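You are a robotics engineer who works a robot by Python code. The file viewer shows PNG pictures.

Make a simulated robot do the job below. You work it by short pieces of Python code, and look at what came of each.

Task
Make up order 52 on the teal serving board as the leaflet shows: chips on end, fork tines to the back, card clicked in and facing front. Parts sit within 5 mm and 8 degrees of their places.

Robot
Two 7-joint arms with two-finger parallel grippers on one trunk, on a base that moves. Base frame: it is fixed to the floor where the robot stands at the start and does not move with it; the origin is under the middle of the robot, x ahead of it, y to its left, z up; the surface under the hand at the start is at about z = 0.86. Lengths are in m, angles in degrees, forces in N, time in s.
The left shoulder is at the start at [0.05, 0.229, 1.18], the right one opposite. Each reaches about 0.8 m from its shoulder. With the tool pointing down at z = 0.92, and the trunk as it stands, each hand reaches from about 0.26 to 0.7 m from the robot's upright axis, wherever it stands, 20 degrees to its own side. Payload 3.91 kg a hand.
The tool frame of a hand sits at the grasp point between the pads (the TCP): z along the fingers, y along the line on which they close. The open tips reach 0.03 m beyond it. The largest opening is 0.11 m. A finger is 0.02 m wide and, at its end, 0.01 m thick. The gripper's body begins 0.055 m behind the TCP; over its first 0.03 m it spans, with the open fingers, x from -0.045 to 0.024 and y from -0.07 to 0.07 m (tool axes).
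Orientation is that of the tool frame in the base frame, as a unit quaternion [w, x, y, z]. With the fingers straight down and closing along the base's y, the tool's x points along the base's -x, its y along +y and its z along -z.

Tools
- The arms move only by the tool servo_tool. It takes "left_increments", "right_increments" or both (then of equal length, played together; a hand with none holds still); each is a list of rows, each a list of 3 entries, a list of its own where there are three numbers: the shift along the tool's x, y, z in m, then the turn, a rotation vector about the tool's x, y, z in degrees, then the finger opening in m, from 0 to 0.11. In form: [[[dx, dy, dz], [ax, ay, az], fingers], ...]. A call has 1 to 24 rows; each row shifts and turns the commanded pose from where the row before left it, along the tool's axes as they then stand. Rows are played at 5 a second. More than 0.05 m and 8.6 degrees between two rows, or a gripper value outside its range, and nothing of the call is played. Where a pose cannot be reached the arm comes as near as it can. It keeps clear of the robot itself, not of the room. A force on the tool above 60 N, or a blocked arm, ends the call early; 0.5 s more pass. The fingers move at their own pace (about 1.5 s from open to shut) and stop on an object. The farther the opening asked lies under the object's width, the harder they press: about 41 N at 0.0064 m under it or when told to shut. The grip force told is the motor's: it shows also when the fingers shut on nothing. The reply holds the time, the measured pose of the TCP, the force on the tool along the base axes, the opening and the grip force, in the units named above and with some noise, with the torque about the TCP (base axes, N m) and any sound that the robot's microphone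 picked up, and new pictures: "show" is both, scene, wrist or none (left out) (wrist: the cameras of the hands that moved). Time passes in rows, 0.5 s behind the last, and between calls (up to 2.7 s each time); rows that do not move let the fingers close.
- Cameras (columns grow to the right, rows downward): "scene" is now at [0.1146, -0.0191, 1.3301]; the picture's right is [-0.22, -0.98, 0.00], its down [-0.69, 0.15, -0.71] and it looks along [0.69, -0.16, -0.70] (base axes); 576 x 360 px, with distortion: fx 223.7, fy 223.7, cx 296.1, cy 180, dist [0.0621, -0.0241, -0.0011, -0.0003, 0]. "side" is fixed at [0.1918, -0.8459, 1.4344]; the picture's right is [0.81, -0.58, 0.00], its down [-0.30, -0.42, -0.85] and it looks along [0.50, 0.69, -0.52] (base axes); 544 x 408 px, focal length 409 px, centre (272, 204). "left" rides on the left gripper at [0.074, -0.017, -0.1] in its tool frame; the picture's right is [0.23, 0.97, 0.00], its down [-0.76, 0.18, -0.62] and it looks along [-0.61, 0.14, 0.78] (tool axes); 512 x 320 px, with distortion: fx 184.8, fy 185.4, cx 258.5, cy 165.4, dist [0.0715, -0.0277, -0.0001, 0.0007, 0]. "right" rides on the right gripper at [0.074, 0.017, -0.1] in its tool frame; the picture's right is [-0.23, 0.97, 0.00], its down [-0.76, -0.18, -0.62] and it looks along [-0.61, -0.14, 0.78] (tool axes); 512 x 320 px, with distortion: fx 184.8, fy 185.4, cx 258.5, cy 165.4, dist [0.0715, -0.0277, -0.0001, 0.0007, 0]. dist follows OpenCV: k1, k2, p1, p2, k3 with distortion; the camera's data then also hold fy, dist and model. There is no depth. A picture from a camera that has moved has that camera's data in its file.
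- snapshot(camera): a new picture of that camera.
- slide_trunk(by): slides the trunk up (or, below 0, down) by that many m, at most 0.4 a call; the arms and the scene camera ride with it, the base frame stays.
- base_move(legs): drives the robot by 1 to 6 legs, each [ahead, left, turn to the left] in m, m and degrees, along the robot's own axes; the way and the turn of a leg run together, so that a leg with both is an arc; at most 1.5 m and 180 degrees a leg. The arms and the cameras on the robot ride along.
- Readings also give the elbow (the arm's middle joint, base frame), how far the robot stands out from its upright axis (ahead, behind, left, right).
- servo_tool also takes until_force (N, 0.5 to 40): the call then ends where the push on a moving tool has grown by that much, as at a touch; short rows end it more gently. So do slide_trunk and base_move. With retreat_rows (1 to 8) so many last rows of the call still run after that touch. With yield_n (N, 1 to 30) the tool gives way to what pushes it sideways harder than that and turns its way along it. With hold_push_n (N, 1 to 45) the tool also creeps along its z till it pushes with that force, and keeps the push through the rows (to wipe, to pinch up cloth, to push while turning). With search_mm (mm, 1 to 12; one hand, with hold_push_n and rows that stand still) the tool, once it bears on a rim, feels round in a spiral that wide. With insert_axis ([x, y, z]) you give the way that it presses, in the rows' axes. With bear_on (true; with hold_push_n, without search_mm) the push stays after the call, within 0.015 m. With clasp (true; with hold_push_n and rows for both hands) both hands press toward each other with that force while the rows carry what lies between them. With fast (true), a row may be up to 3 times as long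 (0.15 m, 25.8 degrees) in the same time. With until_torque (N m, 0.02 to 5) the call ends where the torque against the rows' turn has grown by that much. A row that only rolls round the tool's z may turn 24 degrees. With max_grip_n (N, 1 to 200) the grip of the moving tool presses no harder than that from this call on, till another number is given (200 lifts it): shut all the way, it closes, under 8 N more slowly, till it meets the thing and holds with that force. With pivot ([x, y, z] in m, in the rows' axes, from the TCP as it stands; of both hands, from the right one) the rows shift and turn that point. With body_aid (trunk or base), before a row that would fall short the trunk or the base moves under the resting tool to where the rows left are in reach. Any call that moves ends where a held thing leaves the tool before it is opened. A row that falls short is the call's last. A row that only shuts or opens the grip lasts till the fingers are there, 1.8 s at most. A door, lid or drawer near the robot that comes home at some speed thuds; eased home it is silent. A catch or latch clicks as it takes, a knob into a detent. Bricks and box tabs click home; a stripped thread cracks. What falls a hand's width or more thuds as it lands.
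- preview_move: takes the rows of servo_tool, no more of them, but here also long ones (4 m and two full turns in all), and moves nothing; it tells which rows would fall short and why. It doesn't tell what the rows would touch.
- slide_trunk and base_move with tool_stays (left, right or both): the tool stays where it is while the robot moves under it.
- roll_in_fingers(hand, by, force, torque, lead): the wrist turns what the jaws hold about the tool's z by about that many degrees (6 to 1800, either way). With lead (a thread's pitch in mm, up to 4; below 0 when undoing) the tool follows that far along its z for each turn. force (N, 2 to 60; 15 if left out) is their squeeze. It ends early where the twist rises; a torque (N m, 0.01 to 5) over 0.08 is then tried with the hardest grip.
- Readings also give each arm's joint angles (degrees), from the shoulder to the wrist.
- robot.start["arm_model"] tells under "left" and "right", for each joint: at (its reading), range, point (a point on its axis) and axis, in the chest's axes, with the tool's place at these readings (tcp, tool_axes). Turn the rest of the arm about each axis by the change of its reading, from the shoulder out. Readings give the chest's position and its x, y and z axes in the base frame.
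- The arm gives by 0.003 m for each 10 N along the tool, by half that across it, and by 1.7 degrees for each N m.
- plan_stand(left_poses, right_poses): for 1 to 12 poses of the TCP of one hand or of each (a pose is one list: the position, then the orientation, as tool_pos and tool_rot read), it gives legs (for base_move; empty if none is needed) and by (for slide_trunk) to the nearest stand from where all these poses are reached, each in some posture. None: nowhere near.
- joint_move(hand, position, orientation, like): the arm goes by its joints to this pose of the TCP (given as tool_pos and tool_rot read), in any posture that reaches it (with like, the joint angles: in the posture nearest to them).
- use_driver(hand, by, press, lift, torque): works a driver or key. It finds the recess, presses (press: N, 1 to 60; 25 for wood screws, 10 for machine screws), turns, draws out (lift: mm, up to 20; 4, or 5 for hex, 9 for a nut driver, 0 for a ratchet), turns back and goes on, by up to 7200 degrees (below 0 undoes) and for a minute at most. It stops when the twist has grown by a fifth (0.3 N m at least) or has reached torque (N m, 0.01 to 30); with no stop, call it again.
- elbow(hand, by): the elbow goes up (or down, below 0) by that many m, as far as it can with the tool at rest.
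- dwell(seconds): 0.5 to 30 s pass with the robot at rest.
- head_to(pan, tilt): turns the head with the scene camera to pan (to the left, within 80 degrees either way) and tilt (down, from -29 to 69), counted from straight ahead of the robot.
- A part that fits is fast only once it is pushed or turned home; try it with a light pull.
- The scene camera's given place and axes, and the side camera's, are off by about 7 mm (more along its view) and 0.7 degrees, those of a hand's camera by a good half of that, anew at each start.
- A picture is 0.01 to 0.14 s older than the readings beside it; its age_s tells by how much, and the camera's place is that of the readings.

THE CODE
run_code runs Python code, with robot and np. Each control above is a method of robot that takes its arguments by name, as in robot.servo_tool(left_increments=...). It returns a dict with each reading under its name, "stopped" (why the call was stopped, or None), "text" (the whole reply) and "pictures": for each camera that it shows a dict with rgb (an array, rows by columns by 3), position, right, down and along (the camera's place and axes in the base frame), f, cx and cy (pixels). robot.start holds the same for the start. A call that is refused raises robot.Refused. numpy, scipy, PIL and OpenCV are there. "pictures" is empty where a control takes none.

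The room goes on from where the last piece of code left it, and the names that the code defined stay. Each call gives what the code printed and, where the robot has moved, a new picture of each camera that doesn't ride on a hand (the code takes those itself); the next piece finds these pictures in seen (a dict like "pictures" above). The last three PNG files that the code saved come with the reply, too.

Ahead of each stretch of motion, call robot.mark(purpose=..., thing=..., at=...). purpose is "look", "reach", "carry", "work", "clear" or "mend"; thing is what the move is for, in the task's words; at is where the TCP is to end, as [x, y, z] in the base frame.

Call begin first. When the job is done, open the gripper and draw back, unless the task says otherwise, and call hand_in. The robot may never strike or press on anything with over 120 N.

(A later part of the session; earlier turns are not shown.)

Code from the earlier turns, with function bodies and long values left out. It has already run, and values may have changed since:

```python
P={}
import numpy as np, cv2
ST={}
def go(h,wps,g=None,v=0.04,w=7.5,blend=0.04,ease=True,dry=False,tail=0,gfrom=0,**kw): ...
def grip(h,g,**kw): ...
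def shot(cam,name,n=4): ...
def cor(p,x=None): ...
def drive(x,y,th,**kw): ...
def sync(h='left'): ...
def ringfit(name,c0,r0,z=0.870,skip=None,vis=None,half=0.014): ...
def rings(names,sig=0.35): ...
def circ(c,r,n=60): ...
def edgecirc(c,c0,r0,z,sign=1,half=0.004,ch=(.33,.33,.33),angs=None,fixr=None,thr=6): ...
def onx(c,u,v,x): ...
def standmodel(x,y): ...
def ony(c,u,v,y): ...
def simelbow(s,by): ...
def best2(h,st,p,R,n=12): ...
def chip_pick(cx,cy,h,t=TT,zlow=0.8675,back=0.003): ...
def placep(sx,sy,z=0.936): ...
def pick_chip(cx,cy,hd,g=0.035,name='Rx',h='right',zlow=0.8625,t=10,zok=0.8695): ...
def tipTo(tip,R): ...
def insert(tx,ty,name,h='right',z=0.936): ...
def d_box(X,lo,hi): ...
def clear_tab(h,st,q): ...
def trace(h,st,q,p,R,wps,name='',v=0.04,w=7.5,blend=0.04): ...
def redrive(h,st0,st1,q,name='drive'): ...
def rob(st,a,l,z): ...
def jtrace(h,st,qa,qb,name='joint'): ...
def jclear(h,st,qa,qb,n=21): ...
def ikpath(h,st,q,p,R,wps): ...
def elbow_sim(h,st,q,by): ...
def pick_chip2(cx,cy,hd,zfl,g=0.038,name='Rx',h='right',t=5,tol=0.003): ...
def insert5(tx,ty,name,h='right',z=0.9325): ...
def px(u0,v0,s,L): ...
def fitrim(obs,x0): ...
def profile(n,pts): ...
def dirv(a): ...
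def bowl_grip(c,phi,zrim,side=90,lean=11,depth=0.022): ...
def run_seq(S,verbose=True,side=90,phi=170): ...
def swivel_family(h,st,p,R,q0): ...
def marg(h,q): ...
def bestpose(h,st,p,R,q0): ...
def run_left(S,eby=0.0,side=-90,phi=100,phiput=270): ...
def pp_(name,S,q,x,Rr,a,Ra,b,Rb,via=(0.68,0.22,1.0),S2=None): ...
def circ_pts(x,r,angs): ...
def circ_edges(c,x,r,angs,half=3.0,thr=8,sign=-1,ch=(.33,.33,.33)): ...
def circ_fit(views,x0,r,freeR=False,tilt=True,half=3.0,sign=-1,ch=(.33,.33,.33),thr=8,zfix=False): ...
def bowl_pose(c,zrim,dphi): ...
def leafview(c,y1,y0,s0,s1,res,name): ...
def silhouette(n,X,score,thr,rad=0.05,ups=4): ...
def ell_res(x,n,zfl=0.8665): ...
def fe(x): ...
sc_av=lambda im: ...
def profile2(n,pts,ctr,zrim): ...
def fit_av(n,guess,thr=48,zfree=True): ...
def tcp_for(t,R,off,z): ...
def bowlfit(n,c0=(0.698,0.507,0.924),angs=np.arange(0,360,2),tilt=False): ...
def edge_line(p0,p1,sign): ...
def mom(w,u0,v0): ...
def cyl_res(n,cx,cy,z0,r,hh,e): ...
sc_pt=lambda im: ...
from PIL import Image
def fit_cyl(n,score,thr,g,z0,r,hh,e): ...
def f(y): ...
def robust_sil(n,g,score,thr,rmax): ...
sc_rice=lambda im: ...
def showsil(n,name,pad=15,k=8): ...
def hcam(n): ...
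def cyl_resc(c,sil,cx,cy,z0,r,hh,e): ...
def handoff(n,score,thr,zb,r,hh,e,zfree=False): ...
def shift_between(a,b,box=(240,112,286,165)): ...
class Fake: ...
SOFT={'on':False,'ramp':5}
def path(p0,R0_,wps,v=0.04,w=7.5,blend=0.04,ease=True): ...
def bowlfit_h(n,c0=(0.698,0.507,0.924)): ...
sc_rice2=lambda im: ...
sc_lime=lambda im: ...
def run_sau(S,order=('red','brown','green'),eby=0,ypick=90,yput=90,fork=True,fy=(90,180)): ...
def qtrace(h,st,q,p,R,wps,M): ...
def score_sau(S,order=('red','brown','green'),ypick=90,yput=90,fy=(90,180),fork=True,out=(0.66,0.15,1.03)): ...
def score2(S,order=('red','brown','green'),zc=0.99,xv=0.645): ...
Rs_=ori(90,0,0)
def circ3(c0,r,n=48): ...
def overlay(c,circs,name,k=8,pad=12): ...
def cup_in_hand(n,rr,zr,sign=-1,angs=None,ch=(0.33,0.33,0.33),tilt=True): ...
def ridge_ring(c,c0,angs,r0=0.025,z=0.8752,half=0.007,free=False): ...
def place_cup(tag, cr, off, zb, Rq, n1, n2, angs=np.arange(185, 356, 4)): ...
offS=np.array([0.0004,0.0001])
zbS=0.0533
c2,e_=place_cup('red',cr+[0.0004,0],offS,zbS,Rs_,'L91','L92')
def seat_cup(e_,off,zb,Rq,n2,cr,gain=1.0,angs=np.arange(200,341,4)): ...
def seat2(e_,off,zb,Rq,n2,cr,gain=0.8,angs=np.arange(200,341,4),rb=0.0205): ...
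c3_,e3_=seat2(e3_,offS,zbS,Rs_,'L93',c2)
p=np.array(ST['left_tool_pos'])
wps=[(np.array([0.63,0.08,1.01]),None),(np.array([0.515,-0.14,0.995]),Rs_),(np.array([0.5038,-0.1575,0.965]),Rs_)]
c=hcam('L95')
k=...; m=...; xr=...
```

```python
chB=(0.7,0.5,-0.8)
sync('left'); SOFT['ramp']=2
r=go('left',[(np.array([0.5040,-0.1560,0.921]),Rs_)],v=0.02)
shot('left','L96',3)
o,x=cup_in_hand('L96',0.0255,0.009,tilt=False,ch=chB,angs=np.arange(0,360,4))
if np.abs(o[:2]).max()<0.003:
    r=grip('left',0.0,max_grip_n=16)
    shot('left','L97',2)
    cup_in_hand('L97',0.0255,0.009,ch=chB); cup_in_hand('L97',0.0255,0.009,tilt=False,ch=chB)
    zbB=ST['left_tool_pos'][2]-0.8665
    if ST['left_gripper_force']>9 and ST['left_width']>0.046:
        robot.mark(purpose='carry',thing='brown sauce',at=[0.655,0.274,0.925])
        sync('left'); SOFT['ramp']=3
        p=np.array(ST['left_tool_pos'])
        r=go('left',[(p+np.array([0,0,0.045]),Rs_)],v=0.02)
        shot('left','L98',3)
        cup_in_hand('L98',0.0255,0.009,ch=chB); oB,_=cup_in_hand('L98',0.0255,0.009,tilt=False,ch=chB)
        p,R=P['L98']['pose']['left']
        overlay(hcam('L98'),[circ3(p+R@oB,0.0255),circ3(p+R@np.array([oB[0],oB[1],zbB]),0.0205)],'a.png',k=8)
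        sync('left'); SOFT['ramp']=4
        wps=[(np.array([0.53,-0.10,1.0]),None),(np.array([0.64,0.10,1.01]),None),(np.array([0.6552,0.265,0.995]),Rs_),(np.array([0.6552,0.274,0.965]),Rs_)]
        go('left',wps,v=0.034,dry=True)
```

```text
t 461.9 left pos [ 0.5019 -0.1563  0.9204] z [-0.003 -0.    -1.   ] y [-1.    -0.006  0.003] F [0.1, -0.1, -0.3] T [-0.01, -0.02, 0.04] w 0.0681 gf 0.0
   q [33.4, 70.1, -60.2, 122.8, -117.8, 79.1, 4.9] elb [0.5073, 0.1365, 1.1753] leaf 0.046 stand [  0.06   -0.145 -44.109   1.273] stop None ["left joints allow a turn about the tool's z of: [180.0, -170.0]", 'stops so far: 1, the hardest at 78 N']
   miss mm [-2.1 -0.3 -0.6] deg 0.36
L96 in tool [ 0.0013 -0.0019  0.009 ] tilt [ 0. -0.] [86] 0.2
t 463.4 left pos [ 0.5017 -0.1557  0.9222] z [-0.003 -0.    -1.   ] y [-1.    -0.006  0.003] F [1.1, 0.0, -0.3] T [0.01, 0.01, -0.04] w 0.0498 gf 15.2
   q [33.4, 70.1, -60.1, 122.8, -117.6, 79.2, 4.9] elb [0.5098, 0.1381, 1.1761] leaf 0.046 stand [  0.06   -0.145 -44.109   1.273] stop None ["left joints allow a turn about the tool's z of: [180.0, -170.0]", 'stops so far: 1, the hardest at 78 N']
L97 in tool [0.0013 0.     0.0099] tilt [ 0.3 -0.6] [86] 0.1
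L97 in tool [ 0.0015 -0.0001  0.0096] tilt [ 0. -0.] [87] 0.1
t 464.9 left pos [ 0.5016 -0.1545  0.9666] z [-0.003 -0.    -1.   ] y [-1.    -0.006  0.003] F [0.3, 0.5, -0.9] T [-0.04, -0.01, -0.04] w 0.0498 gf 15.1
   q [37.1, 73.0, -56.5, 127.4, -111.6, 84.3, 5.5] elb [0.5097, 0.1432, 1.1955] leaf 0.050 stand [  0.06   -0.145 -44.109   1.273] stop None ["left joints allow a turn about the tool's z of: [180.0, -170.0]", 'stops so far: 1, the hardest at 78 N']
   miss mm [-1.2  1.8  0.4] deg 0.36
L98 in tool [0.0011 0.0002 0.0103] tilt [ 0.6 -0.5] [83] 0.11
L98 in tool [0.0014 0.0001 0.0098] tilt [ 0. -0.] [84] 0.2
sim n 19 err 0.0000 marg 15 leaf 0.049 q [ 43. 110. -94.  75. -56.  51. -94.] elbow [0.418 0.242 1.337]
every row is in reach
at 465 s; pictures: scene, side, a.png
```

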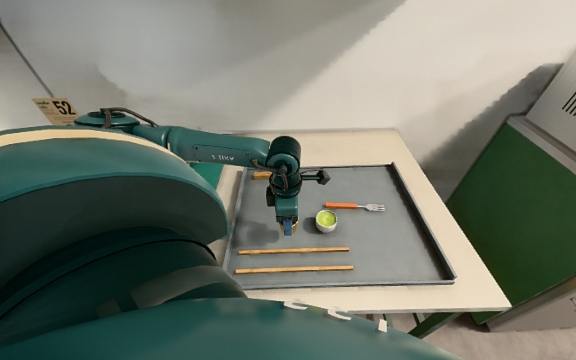

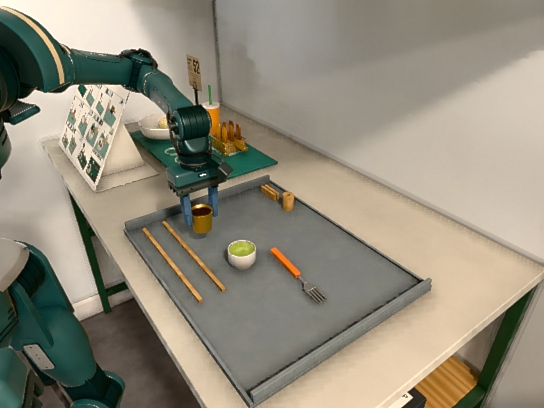

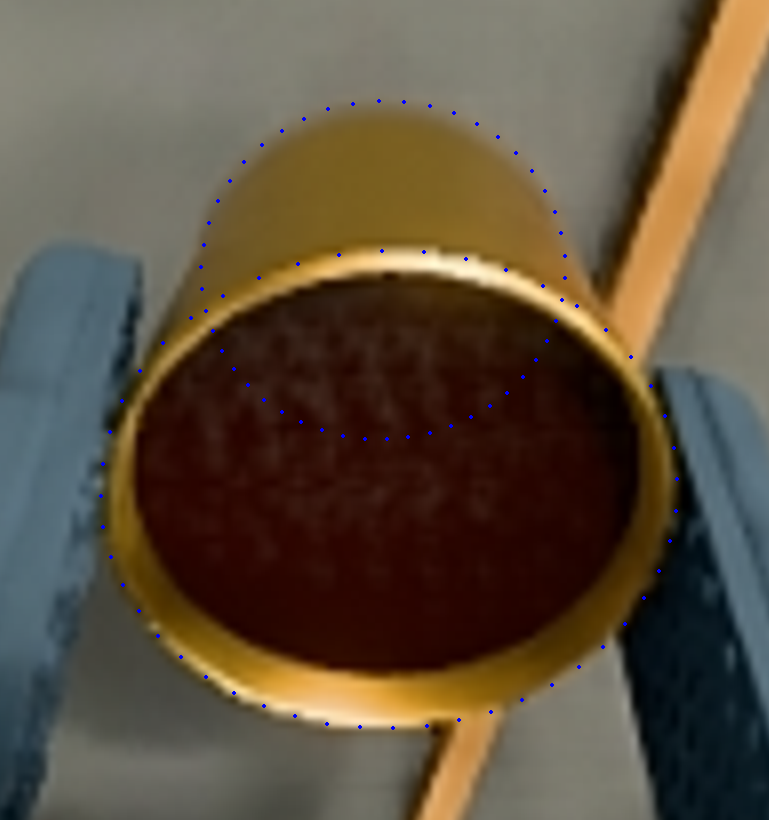

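```python
sync('left'); SOFT['ramp']=4
r=go('left',wps,v=0.034)
shot('left','L99',4)
oB,_=cup_in_hand('L99',0.0255,0.009,tilt=False,ch=chB)
cr=ridge_ring(hcam('L99'),(0.655,0.274),np.arange(170,375,4))
offB=np.array([0.0013,0.0001]); zbB=0.0542
c2,e_=place_cup('brown',cr,offB,zbB,Rs_,'L100','L101')
```

```text
t 469.0 left pos [0.6564 0.2757 0.9618] z [ 0.006 -0.    -1.   ] y [-1.     0.003 -0.006] F [-0.1, -0.2, -0.9] T [-0.03, -0.02, 0.0] w 0.0498 gf 15.3
   q [43.5, 109.8, -94.2, 74.6, -55.7, 49.9, -94.7] elb [0.419, 0.237, 1.3361] leaf 0.061 stand [  0.06   -0.145 -44.109   1.274] stop None ["left joints allow a turn about the tool's z of: [80.0, -330.0]", 'stops so far: 1, the hardest at 78 N']
   miss mm [ 1.2  1.7 -3.2] deg 0.36
L99 in tool [0.0014 0.0001 0.0098] tilt [ 0. -0.] [86] 0.1
ring [0.6547 0.274 ] r 0.0250 n 51 w 0.0041 res 0.00013
t 470.1 left pos [0.6563 0.2731 0.9355] z [-0.004 -0.001 -1.   ] y [-1.     0.003  0.004] F [0.3, 0.3, -1.8] T [0.0, 0.0, -0.01] w 0.0498 gf 15.2
   q [43.5, 106.3, -97.5, 72.2, -53.7, 47.4, -95.9] elb [0.4309, 0.2355, 1.3231] leaf 0.048 stand [  0.06   -0.145 -44.109   1.274] stop None ["left joints allow a turn about the tool's z of: [80.0, -320.0]", 'stops so far: 1, the hardest at 78 N']
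   miss mm [ 1.5 -2.2 -0.2] deg 0.30
ring [0.6556 0.2719] r 0.0250 n 22 w 0.0030 res 0.00008
err mm [-0.3  0.1]
at 470 s; pictures: scene, side, a.png
```

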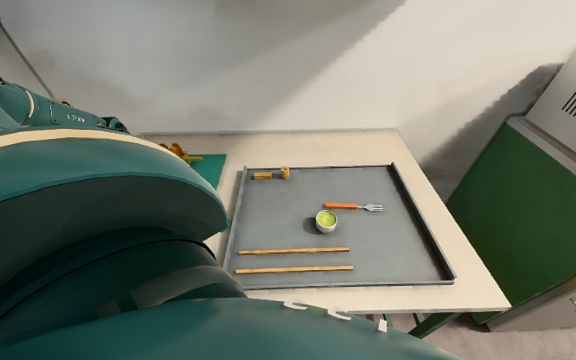

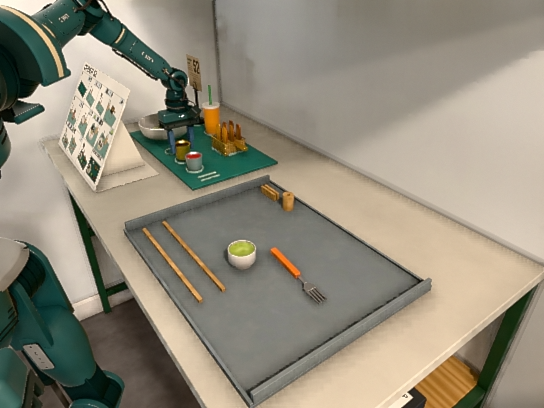

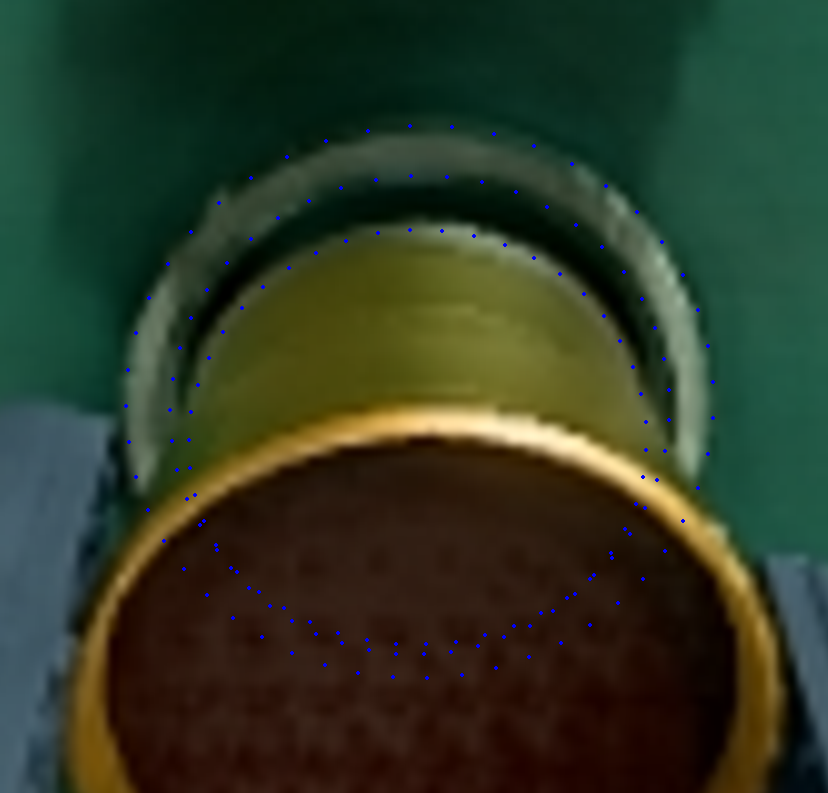

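```python
def seat3(e_,off,zb,Rq,n2,cr,angs=np.arange(195,346,4),rb=0.0205,uf=2.5):
    sync('left'); p=np.array(ST['left_tool_pos']); d_=np.r_[e_,0]; zt=0.8705+zb
    go('left',[(p+d_+[0,0,-0.002],Rq),(np.r_[(p+d_)[:2],zt-0.005],Rq)],v=0.0025,ease=False,blend=0.001,until_force=uf)
    shot('left',n2,3); p,R=P[n2]['pose']['left']
    print('bottom z %.4f'%(p[2]-zb))
    try:
        c2=ridge_ring(hcam(n2),cr,angs)
    except Exception as ex: print(ex); c2=cr
    e=c2-(p+R@np.array([off[0],off[1],zb]))[:2]; print('err mm',(e*1000).round(1))
    overlay(hcam(n2),[circ3([*c2,0.8752],0.023),circ3([*c2,0.8752],0.027),circ3(p+R@np.array([off[0],off[1],zb]),rb)],'a.png',k=10)
    return c2,e
c3_,e3_=seat3(np.array([-0.0002,0.0005]),offB,zbB,Rs_,'L101',c2)
```

```text
t 471.9 left pos [0.6551 0.2746 0.926 ] z [ 0.    -0.003 -1.   ] y [-1.    -0.006  0.   ] F [1.0, -0.7, 0.4] T [0.02, 0.04, 0.01] w 0.0498 gf 15.4
   q [43.4, 105.2, -99.1, 71.6, -52.5, 45.4, -96.1] elb [0.4338, 0.2361, 1.3183] leaf 0.043 stand [  0.059  -0.145 -44.109   1.274] stop stopped in row 6 (left hand): the force on the tool changed by as much as was asked; the commanded pose now lies on the row's line, as far along as the tool got ["left joints allow a turn about the tool's z of: [80.0, -320.0]", 'stops so far: 1, the hardest at 78 N', "stopped in row 6 (left hand): the force on the tool changed by as much as was asked; the commanded pose now lies on the row's line, as far along as the tool got"]
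   miss mm [-1.  -0.8  6.3] deg 0.36
bottom z 0.8718
ring [0.6547 0.2733] r 0.0250 n 11 w 0.0030 res 0.00006
err mm [-0.4  0.1]
at 472 s; pictures: scene, side, a.png
```

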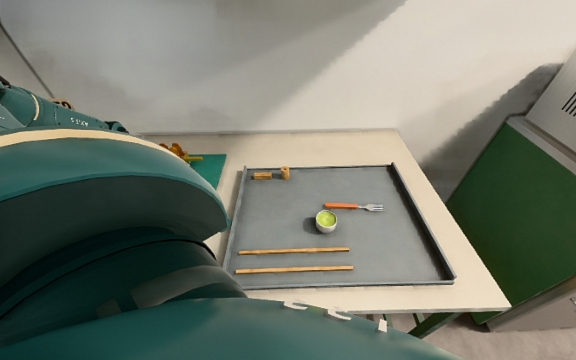

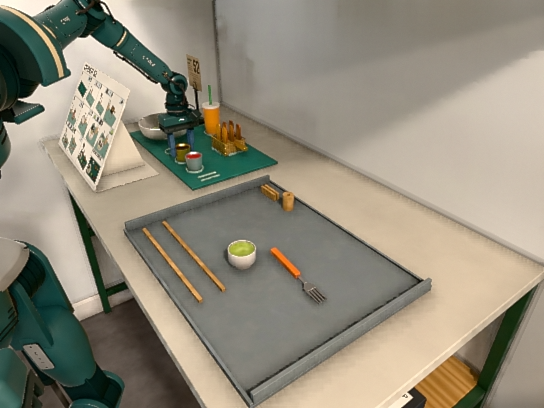

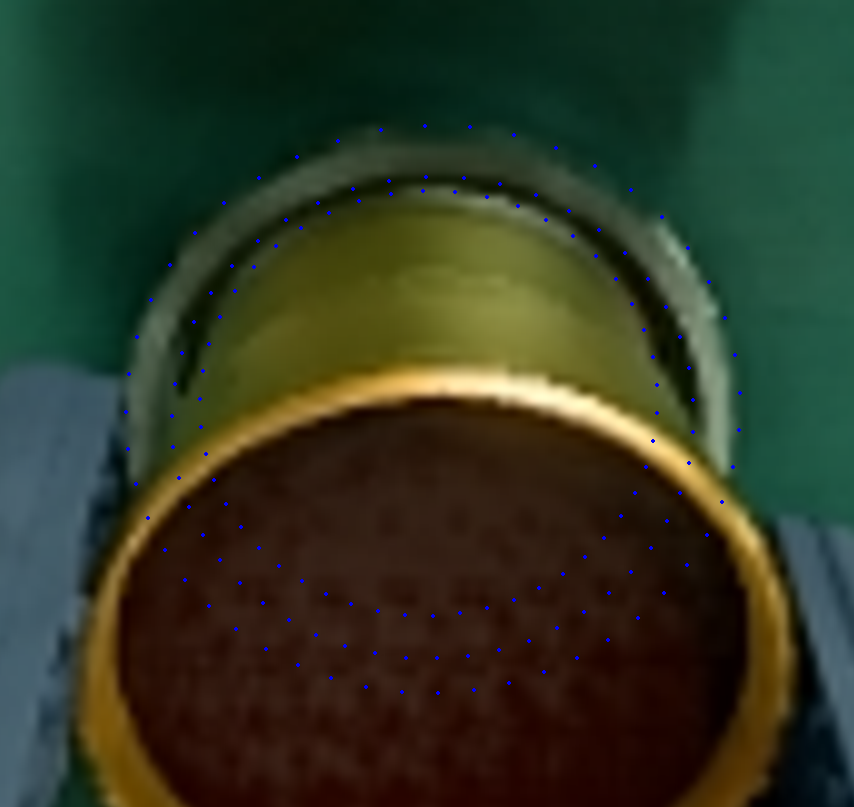

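```python
robot.mark(purpose='clear',thing='brown sauce',at=[0.655,0.274,0.985])
grip('left',0.068)
sync('left'); SOFT['ramp']=2
p=np.array(ST['left_tool_pos'])
r=go('left',[(p+np.array([0,0,0.058]),Rs_)],v=0.03)
shot('left','L102',4)
c=hcam('L102')
for tl in (True,False):
    xr,k,m=circ_fit([(c,np.arange(0,360,4))],np.array([0.6552,0.274,0.915,0,0]),0.0255,half=3,sign=-1,thr=4,tilt=tl,ch=(1,0,0)); print(xr[:3].round(4),np.degrees(xr[3:5]).round(1),k,m)
Image.fromarray(P['L102']['rgb']).resize((1024,640)).save('a.png')
vs=[(hcam(n),np.arange(0,360,4)) for n in ['L77','L78','L80']]
xg_,k,m=circ_fit(vs,np.array([0.536,-0.2615,0.9045,0,0]),0.029,half=4,sign=-1,thr=4,tilt=False,freeR=True,ch=(0,0,1)); print(xg_.round(4),k,m)
overlay(hcam('L78'),[circ3(xg_[:3],xg_[5]),circ3([xg_[0],xg_[1],0.8665],0.02)],'b.png',k=6)
overlay(cor('side31'),[circ3(xg_[:3],xg_[5]),circ3([xg_[0],xg_[1],0.8665],0.02)],'c.png',k=16)
```

```text
t 472.4 left pos [0.6551 0.2745 0.926 ] z [ 0.    -0.003 -1.   ] y [-1.    -0.006  0.   ] F [0.4, -0.6, -0.2] T [-0.01, 0.0, 0.0] w 0.068 gf 0.0
   q [43.4, 105.2, -99.1, 71.6, -52.5, 45.4, -96.1] elb [0.4338, 0.2361, 1.3183] leaf 0.043 stand [  0.06   -0.145 -44.109   1.274] stop None ["left joints allow a turn about the tool's z of: [80.0, -320.0]", 'stops so far: 1, the hardest at 78 N']
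t 473.5 left pos [0.6562 0.2736 0.9834] z [ 0.003 -0.003 -1.   ] y [-1.    -0.006 -0.003] F [-0.2, 0.1, -0.2] T [0.0, 0.03, -0.01] w 0.068 gf 0.1
   q [41.8, 112.3, -90.7, 76.7, -56.4, 52.0, -93.2] elb [0.4108, 0.2439, 1.3481] leaf 0.066 stand [  0.059  -0.145 -44.109   1.274] stop None ["left joints allow a turn about the tool's z of: [80.0, -330.0]", 'stops so far: 1, the hardest at 78 N']
   miss mm [0.6 0.1 0.5] deg 0.40
[0.6561 0.2726 0.9176] [-0.9 -0.2] [90] 0.1063351307806485
[0.656  0.2728 0.917 ] [-0. -0.] [89] 0.1920914066591998
[ 0.5369 -0.2623  0.9072 -0.     -0.      0.0288] [87, 60, 82] 0.29747522148192856
at 474 s; pictures: scene, side, a.png, b.png, c.png
```

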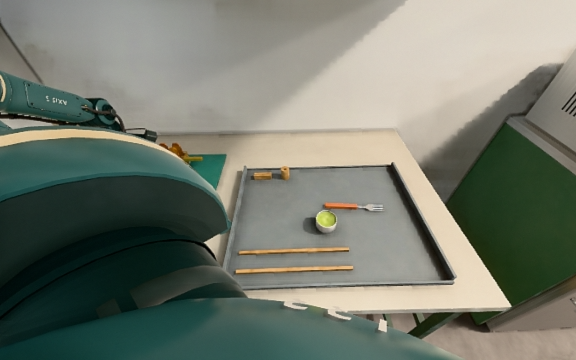

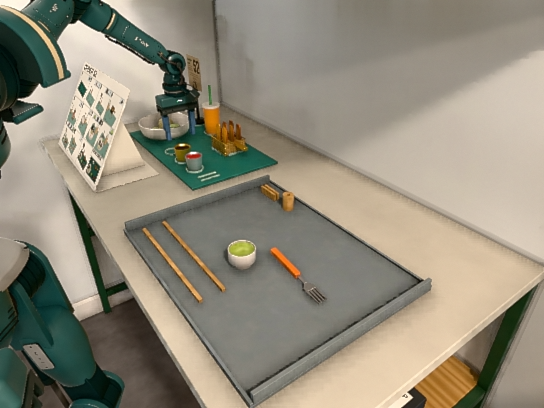

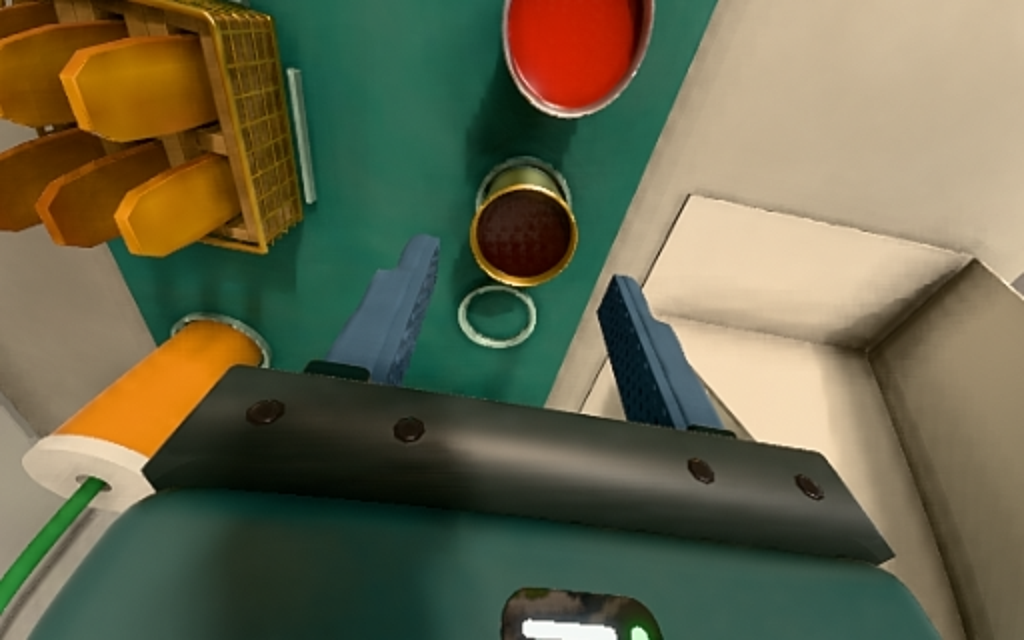

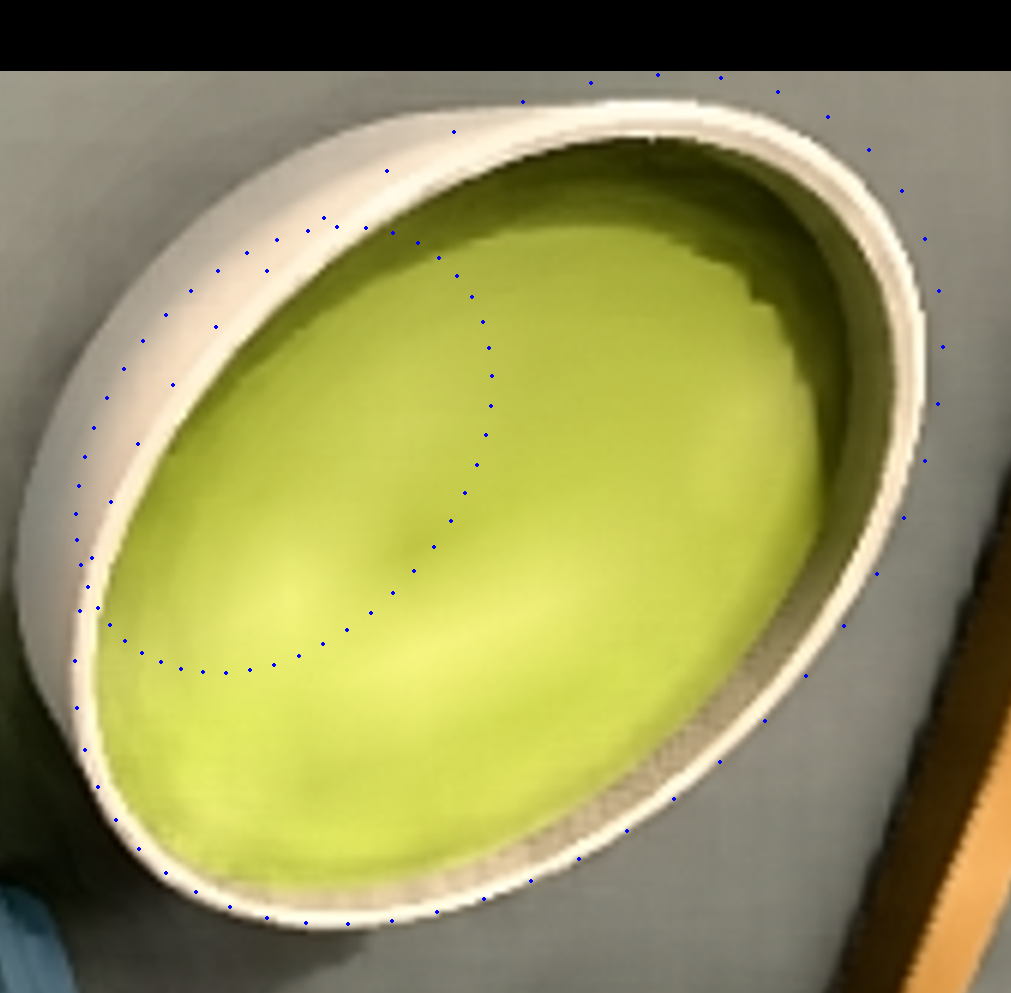

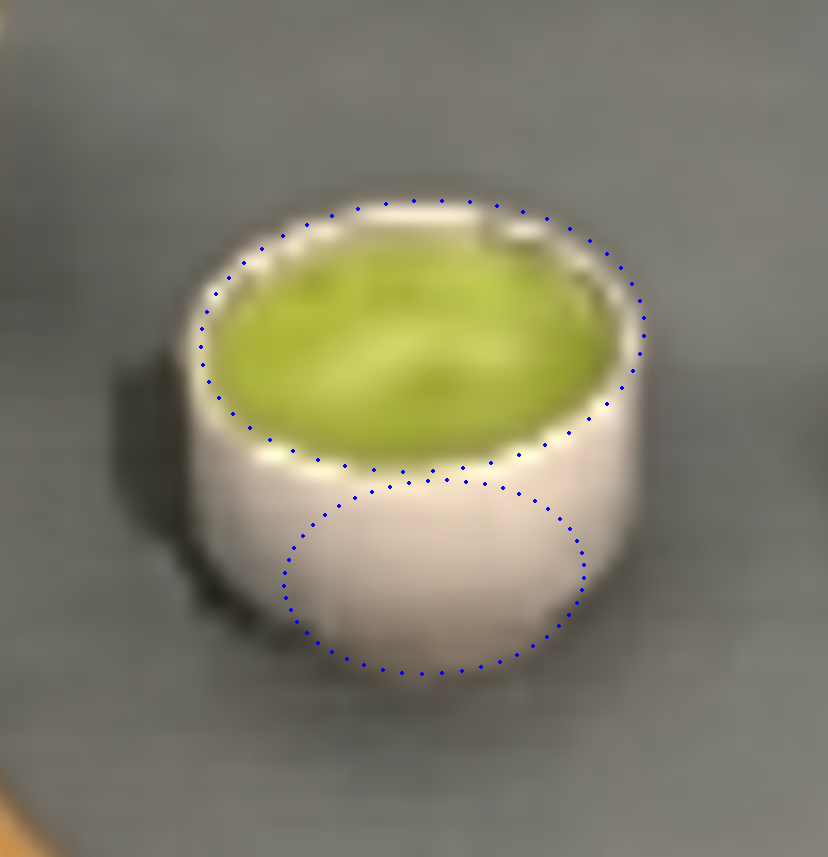

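```python
sync('left'); SOFT['ramp']=2
wps=[(np.array([0.65,0.10,1.02]),None),(np.array([0.55,-0.235,1.0]),Rs_),(np.array([0.5362,-0.2612,0.96]),Rs_)]
go('left',wps+[(np.array([0.5362,-0.2612,0.914]),Rs_)],g=0.076,dry=True)
```

```text
sim n 18 err 0.0001 marg 15 leaf 0.049 q [  38.   47.  -53.  103. -123.   92.   -2.] elbow [0.51  0.038 1.105]
every row is in reach
at 474 s; pictures: scene, side
```

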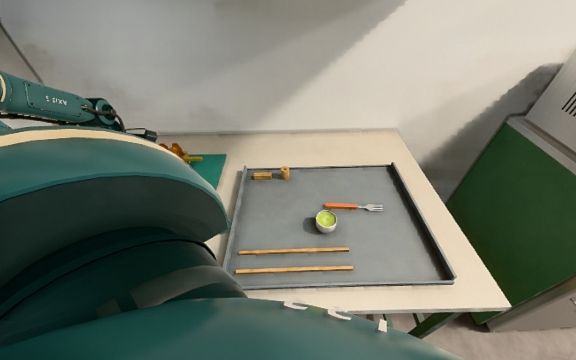

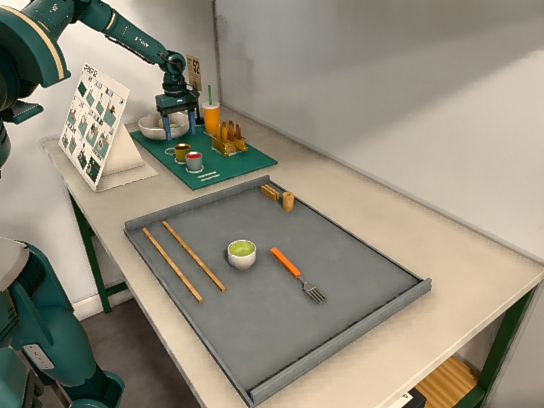

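```python
robot.mark(purpose='reach',thing='green sauce',at=[0.536,-0.261,0.914])
sync('left')
r=go('left',wps,g=0.076)
shot('left','L103',4)
c=hcam('L103')
xr,k,m=circ_fit([(c,np.arange(0,360,4))],np.array([0.5362,-0.2612,0.906,0,0]),0.0288,half=3,sign=-1,thr=4,tilt=False); print(xr.round(4),k,m)
overlay(c,[circ3(xr[:3],0.0288),circ3([xr[0],xr[1],0.8665],0.0205)],'b.png',k=10)
Image.fromarray(P['L103']['rgb']).resize((1024,640)).save('a.png')
```

```text
t 477.2 left pos [ 0.535  -0.2601  0.9636] z [-0.006 -0.003 -1.   ] y [-1.     0.003  0.006] F [0.5, -1.1, 0.0] T [0.01, 0.02, 0.01] w 0.0757 gf 0.1
   q [44.3, 50.1, -54.1, 108.1, -116.4, 96.0, 1.5] elb [0.5271, 0.0406, 1.1287] leaf 0.134 stand [  0.06   -0.144 -44.109   1.272] stop None ["left joints allow a turn about the tool's z of: [180.0, -180.0]", 'stops so far: 1, the hardest at 78 N']
   miss mm [-1.2  1.1  3.6] deg 0.40
[ 0.5372 -0.2623  0.9074  0.     -0.      0.0288] [80] 0.10533221273041561
at 477 s; pictures: scene, side, b.png, a.png
```

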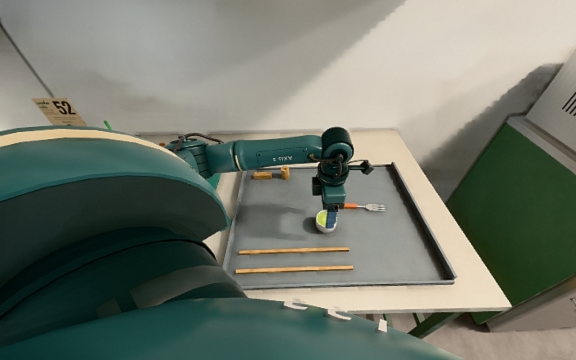

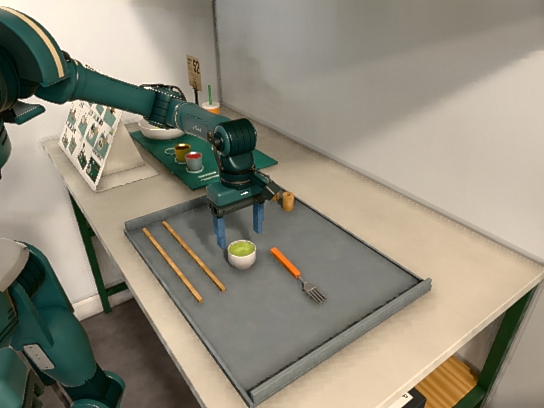

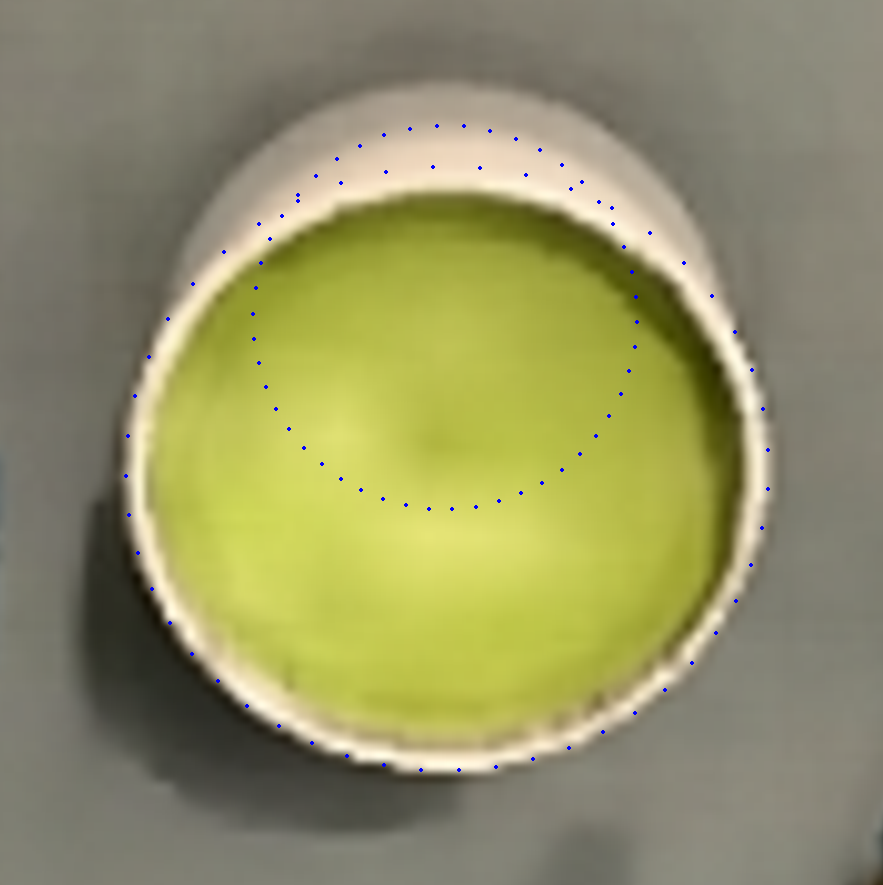

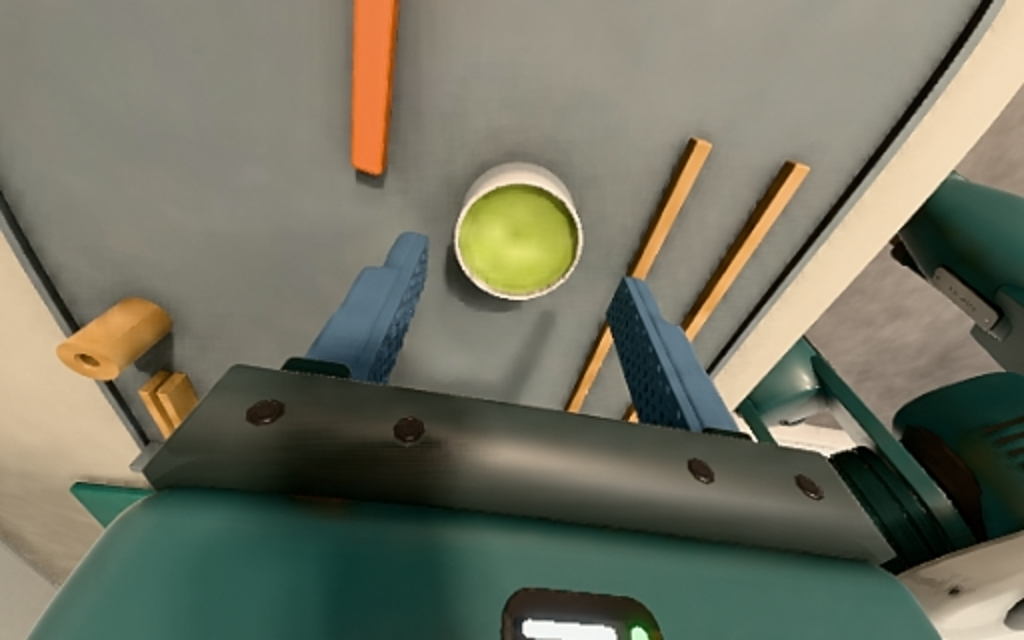

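```python
sync('left'); SOFT['ramp']=2
r=go('left',[(np.array([0.5370,-0.2619,0.9145]),Rs_)],v=0.02)
shot('left','L104',3)
angG=np.r_[np.arange(-10,50,3),np.arange(50,130,3),np.arange(130,190,3)]
def green_in_hand(n,zr,tilt=False):
    # inner edge of the white rim against the green sauce on the near side, outer edge on the far side
    return cup_in_hand(n,0.0288,zr,tilt=tilt,angs=np.r_[np.arange(-5,186,3)],ch=(0,0,1))
o,x=green_in_hand('L104',0.008)
overlay(hcam('L104'),[circ3(x[:3],0.0288),circ3([x[0],x[1],0.8665],0.0205)],'b.png',k=8)
if np.abs(o[:2]).max()<0.0035:
    r=grip('left',0.0,max_grip_n=18)
    shot('left','L105',2)
    zbG=ST['left_tool_pos'][2]-0.8665; print('zb',zbG)
    if ST['left_gripper_force']>9 and ST['left_width']>0.052:
        robot.mark(purpose='carry',thing='green sauce',at=[0.655,0.352,0.92])
        sync('left'); SOFT['ramp']=3
        p=np.array(ST['left_tool_pos'])
        r=go('left',[(p+np.array([0,0,0.045]),Rs_)],v=0.02)
        shot('left','L106',3)
        print(shift_between('L105','L106',box=(235,105,290,150)))
        a_=P['L105']['rgb'][85:200,205:325]; b_=P['L106']['rgb'][85:200,205:325]
        Image.fromarray(np.hstack([a_,b_])).resize((1200,575),Image.BICUBIC).save('a.png')
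```

```text
t 478.6 left pos [ 0.5356 -0.2596  0.9153] z [-0.    -0.006 -1.   ] y [-1.     0.004 -0.   ] F [0.3, -0.4, -0.1] T [-0.01, 0.02, 0.01] w 0.0757 gf 0.1
   q [40.6, 48.9, -56.8, 103.8, -121.0, 89.7, -0.5] elb [0.5199, 0.0395, 1.1164] leaf 0.132 stand [  0.06   -0.144 -44.109   1.272] stop None ["left joints allow a turn about the tool's z of: [180.0, -200.0]", 'stops so far: 1, the hardest at 78 N']
   miss mm [-1.4  2.3  0.8] deg 0.40
L104 in tool [0.0019 0.0002 0.0096] tilt [-0. -0.] [64] 0.1
t 480.1 left pos [ 0.5369 -0.2595  0.9154] z [ 0.    -0.006 -1.   ] y [-1.    -0.003  0.   ] F [0.1, -0.3, 0.3] T [0.01, -0.03, -0.01] w 0.0568 gf 15.0
   q [40.6, 48.9, -56.7, 103.7, -121.0, 89.7, -0.3] elb [0.5159, 0.0399, 1.1149] leaf 0.132 stand [  0.06   -0.144 -44.109   1.272] stop None ["left joints allow a turn about the tool's z of: [180.0, -200.0]", 'stops so far: 1, the hardest at 78 N']
zb 0.048899999999999944
t 481.6 left pos [ 0.5381 -0.2601  0.9603] z [ 0.001  0.001 -1.   ] y [-1.    -0.003 -0.001] F [0.2, -0.3, -1.7] T [0.02, -0.03, -0.02] w 0.0568 gf 15.0
   q [44.3, 50.1, -54.6, 107.6, -117.0, 95.8, 1.5] elb [0.527, 0.042, 1.1299] leaf 0.134 stand [  0.061  -0.144 -44.109   1.272] stop None ["left joints allow a turn about the tool's z of: [180.0, -180.0]", 'stops so far: 1, the hardest at 78 N']
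   miss mm [ 1.  -0.  -0.2] deg 0.20
(0.0, 0.0, 0.99)
at 482 s; pictures: scene, side, b.png, a.png
```

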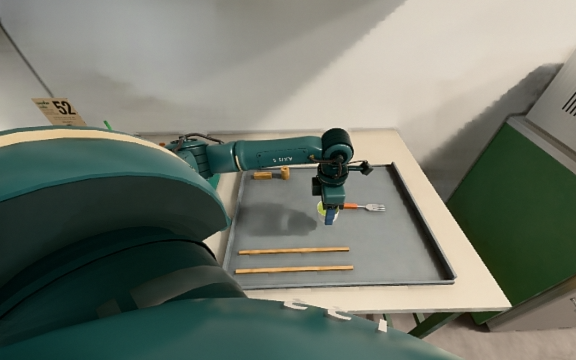

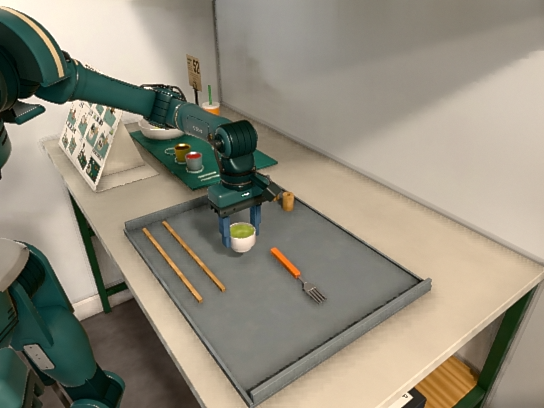

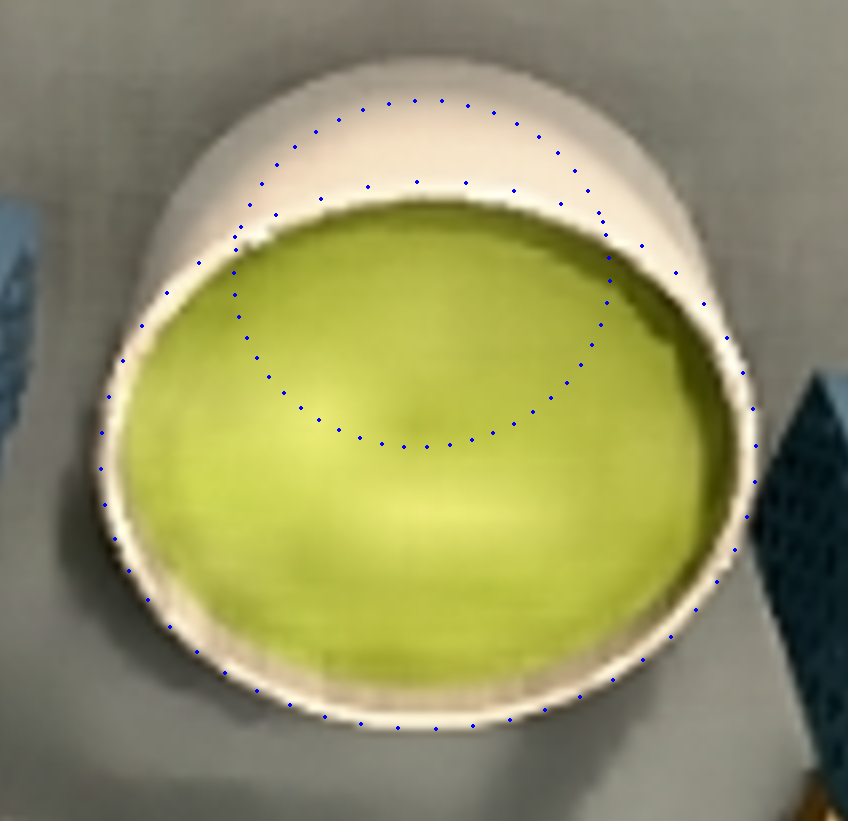

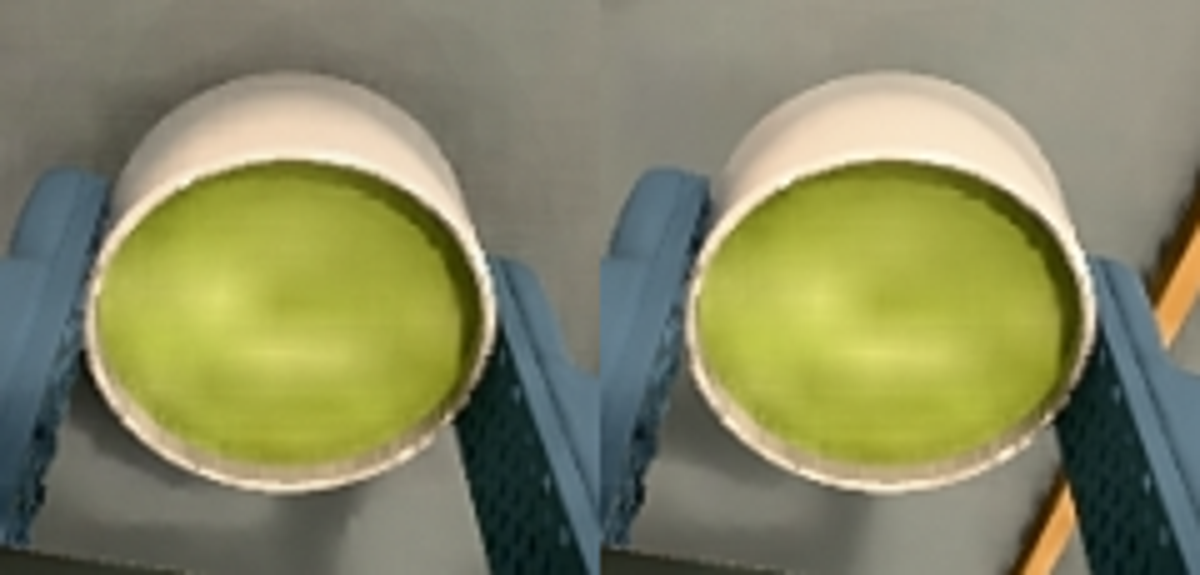

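```python
oG,_=green_in_hand('L106',0.009)
offG=np.array([oG[0],0.0001])
sync('left'); SOFT['ramp']=4
wps=[(np.array([0.56,-0.19,1.0]),None),(np.array([0.655,0.10,1.015]),None),(np.array([0.6552,0.345,1.0]),Rs_),(np.array([0.6552,0.3522+offG[0],0.968]),Rs_)]
go('left',wps,v=0.036,dry=True)
SOFT['on']=False
go('left',wps+[(np.array([0.6552,0.354,0.919]),Rs_)],v=0.036,dry=True)
SOFT['on']=True
```

```text
L106 in tool [0.0008 0.0002 0.0102] tilt [0. 0.] [62] 0.1
sim n 23 err 0.0001 marg 19 leaf 0.051 q [  48.  107. -104.   57.  -43.   55. -113.] elbow [0.426 0.242 1.317]
every row is in reach
sim n 22 err 0.0001 marg 19 leaf 0.033 q [  52.  100. -117.   51.  -33.   51. -118.] elbow [0.447 0.23  1.287]
every row is in reach
at 482 s; pictures: scene, side
```

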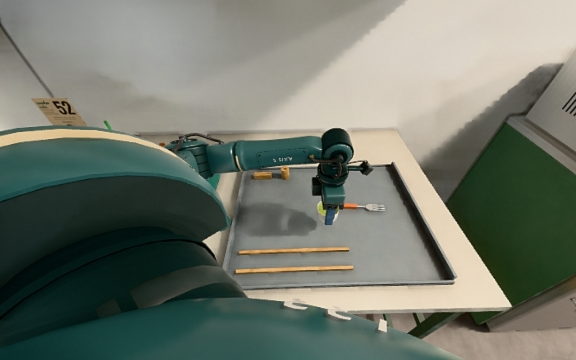

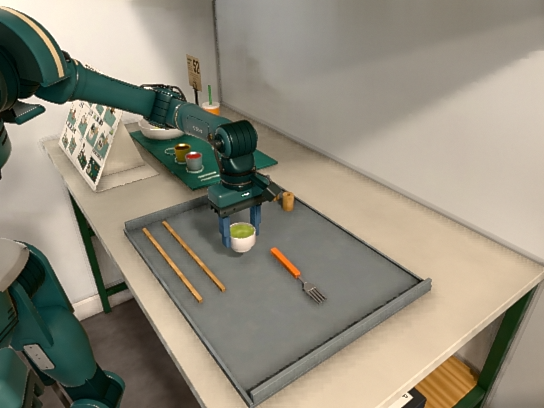

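```python
offG=np.array([0.0015,0.0001]); zbG=0.0489
sync('left'); SOFT['ramp']=4
wps[-1]=(np.array([0.6552,0.3537,0.968]),Rs_)
r=go('left',wps,v=0.036)
shot('left','L107',4)
green_in_hand('L107',0.009)
cr=ridge_ring(hcam('L107'),(0.655,0.352),np.arange(195,346,4))
p,R=P['L107']['pose']['left']
overlay(hcam('L107'),[circ3([*cr,0.8752],0.023),circ3([*cr,0.8752],0.027)],'b.png',k=10)
xb_,k,m=circ_fit([(hcam('L107'),np.arange(0,360,4))],np.array([0.6556,0.273,0.917,0,0]),0.0255,half=4,sign=-1,thr=4,tilt=False,ch=(1,0,0)); print('brown',xb_[:3].round(4),k,m)
Image.fromarray(P['L107']['rgb']).resize((1024,640)).save('a.png')
```

```text
t 486.6 left pos [0.6597 0.3526 0.9656] z [-0.001  0.001 -1.   ] y [-1.    -0.003  0.001] F [-0.6, 0.7, -1.7] T [0.0, -0.02, -0.02] w 0.0566 gf 16.1
   q [46.4, 105.9, -103.6, 55.9, -42.1, 55.2, -113.1] elb [0.4304, 0.2408, 1.3127] leaf 0.062 stand [  0.061  -0.144 -44.109   1.272] stop None ["left joints allow a turn about the tool's z of: [60.0, -300.0]", 'stops so far: 1, the hardest at 78 N']
   miss mm [ 4.5 -1.1 -2.4] deg 0.20
L107 in tool [0.0013 0.0004 0.0162] tilt [-0. -0.] [41] 0.16
ring [0.6555 0.3514] r 0.0250 n 30 w 0.0039 res 0.00010
brown [0.6566 0.2728 0.9164] [50] 0.15549952013028998
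at 487 s; pictures: scene, side, b.png, a.png
```

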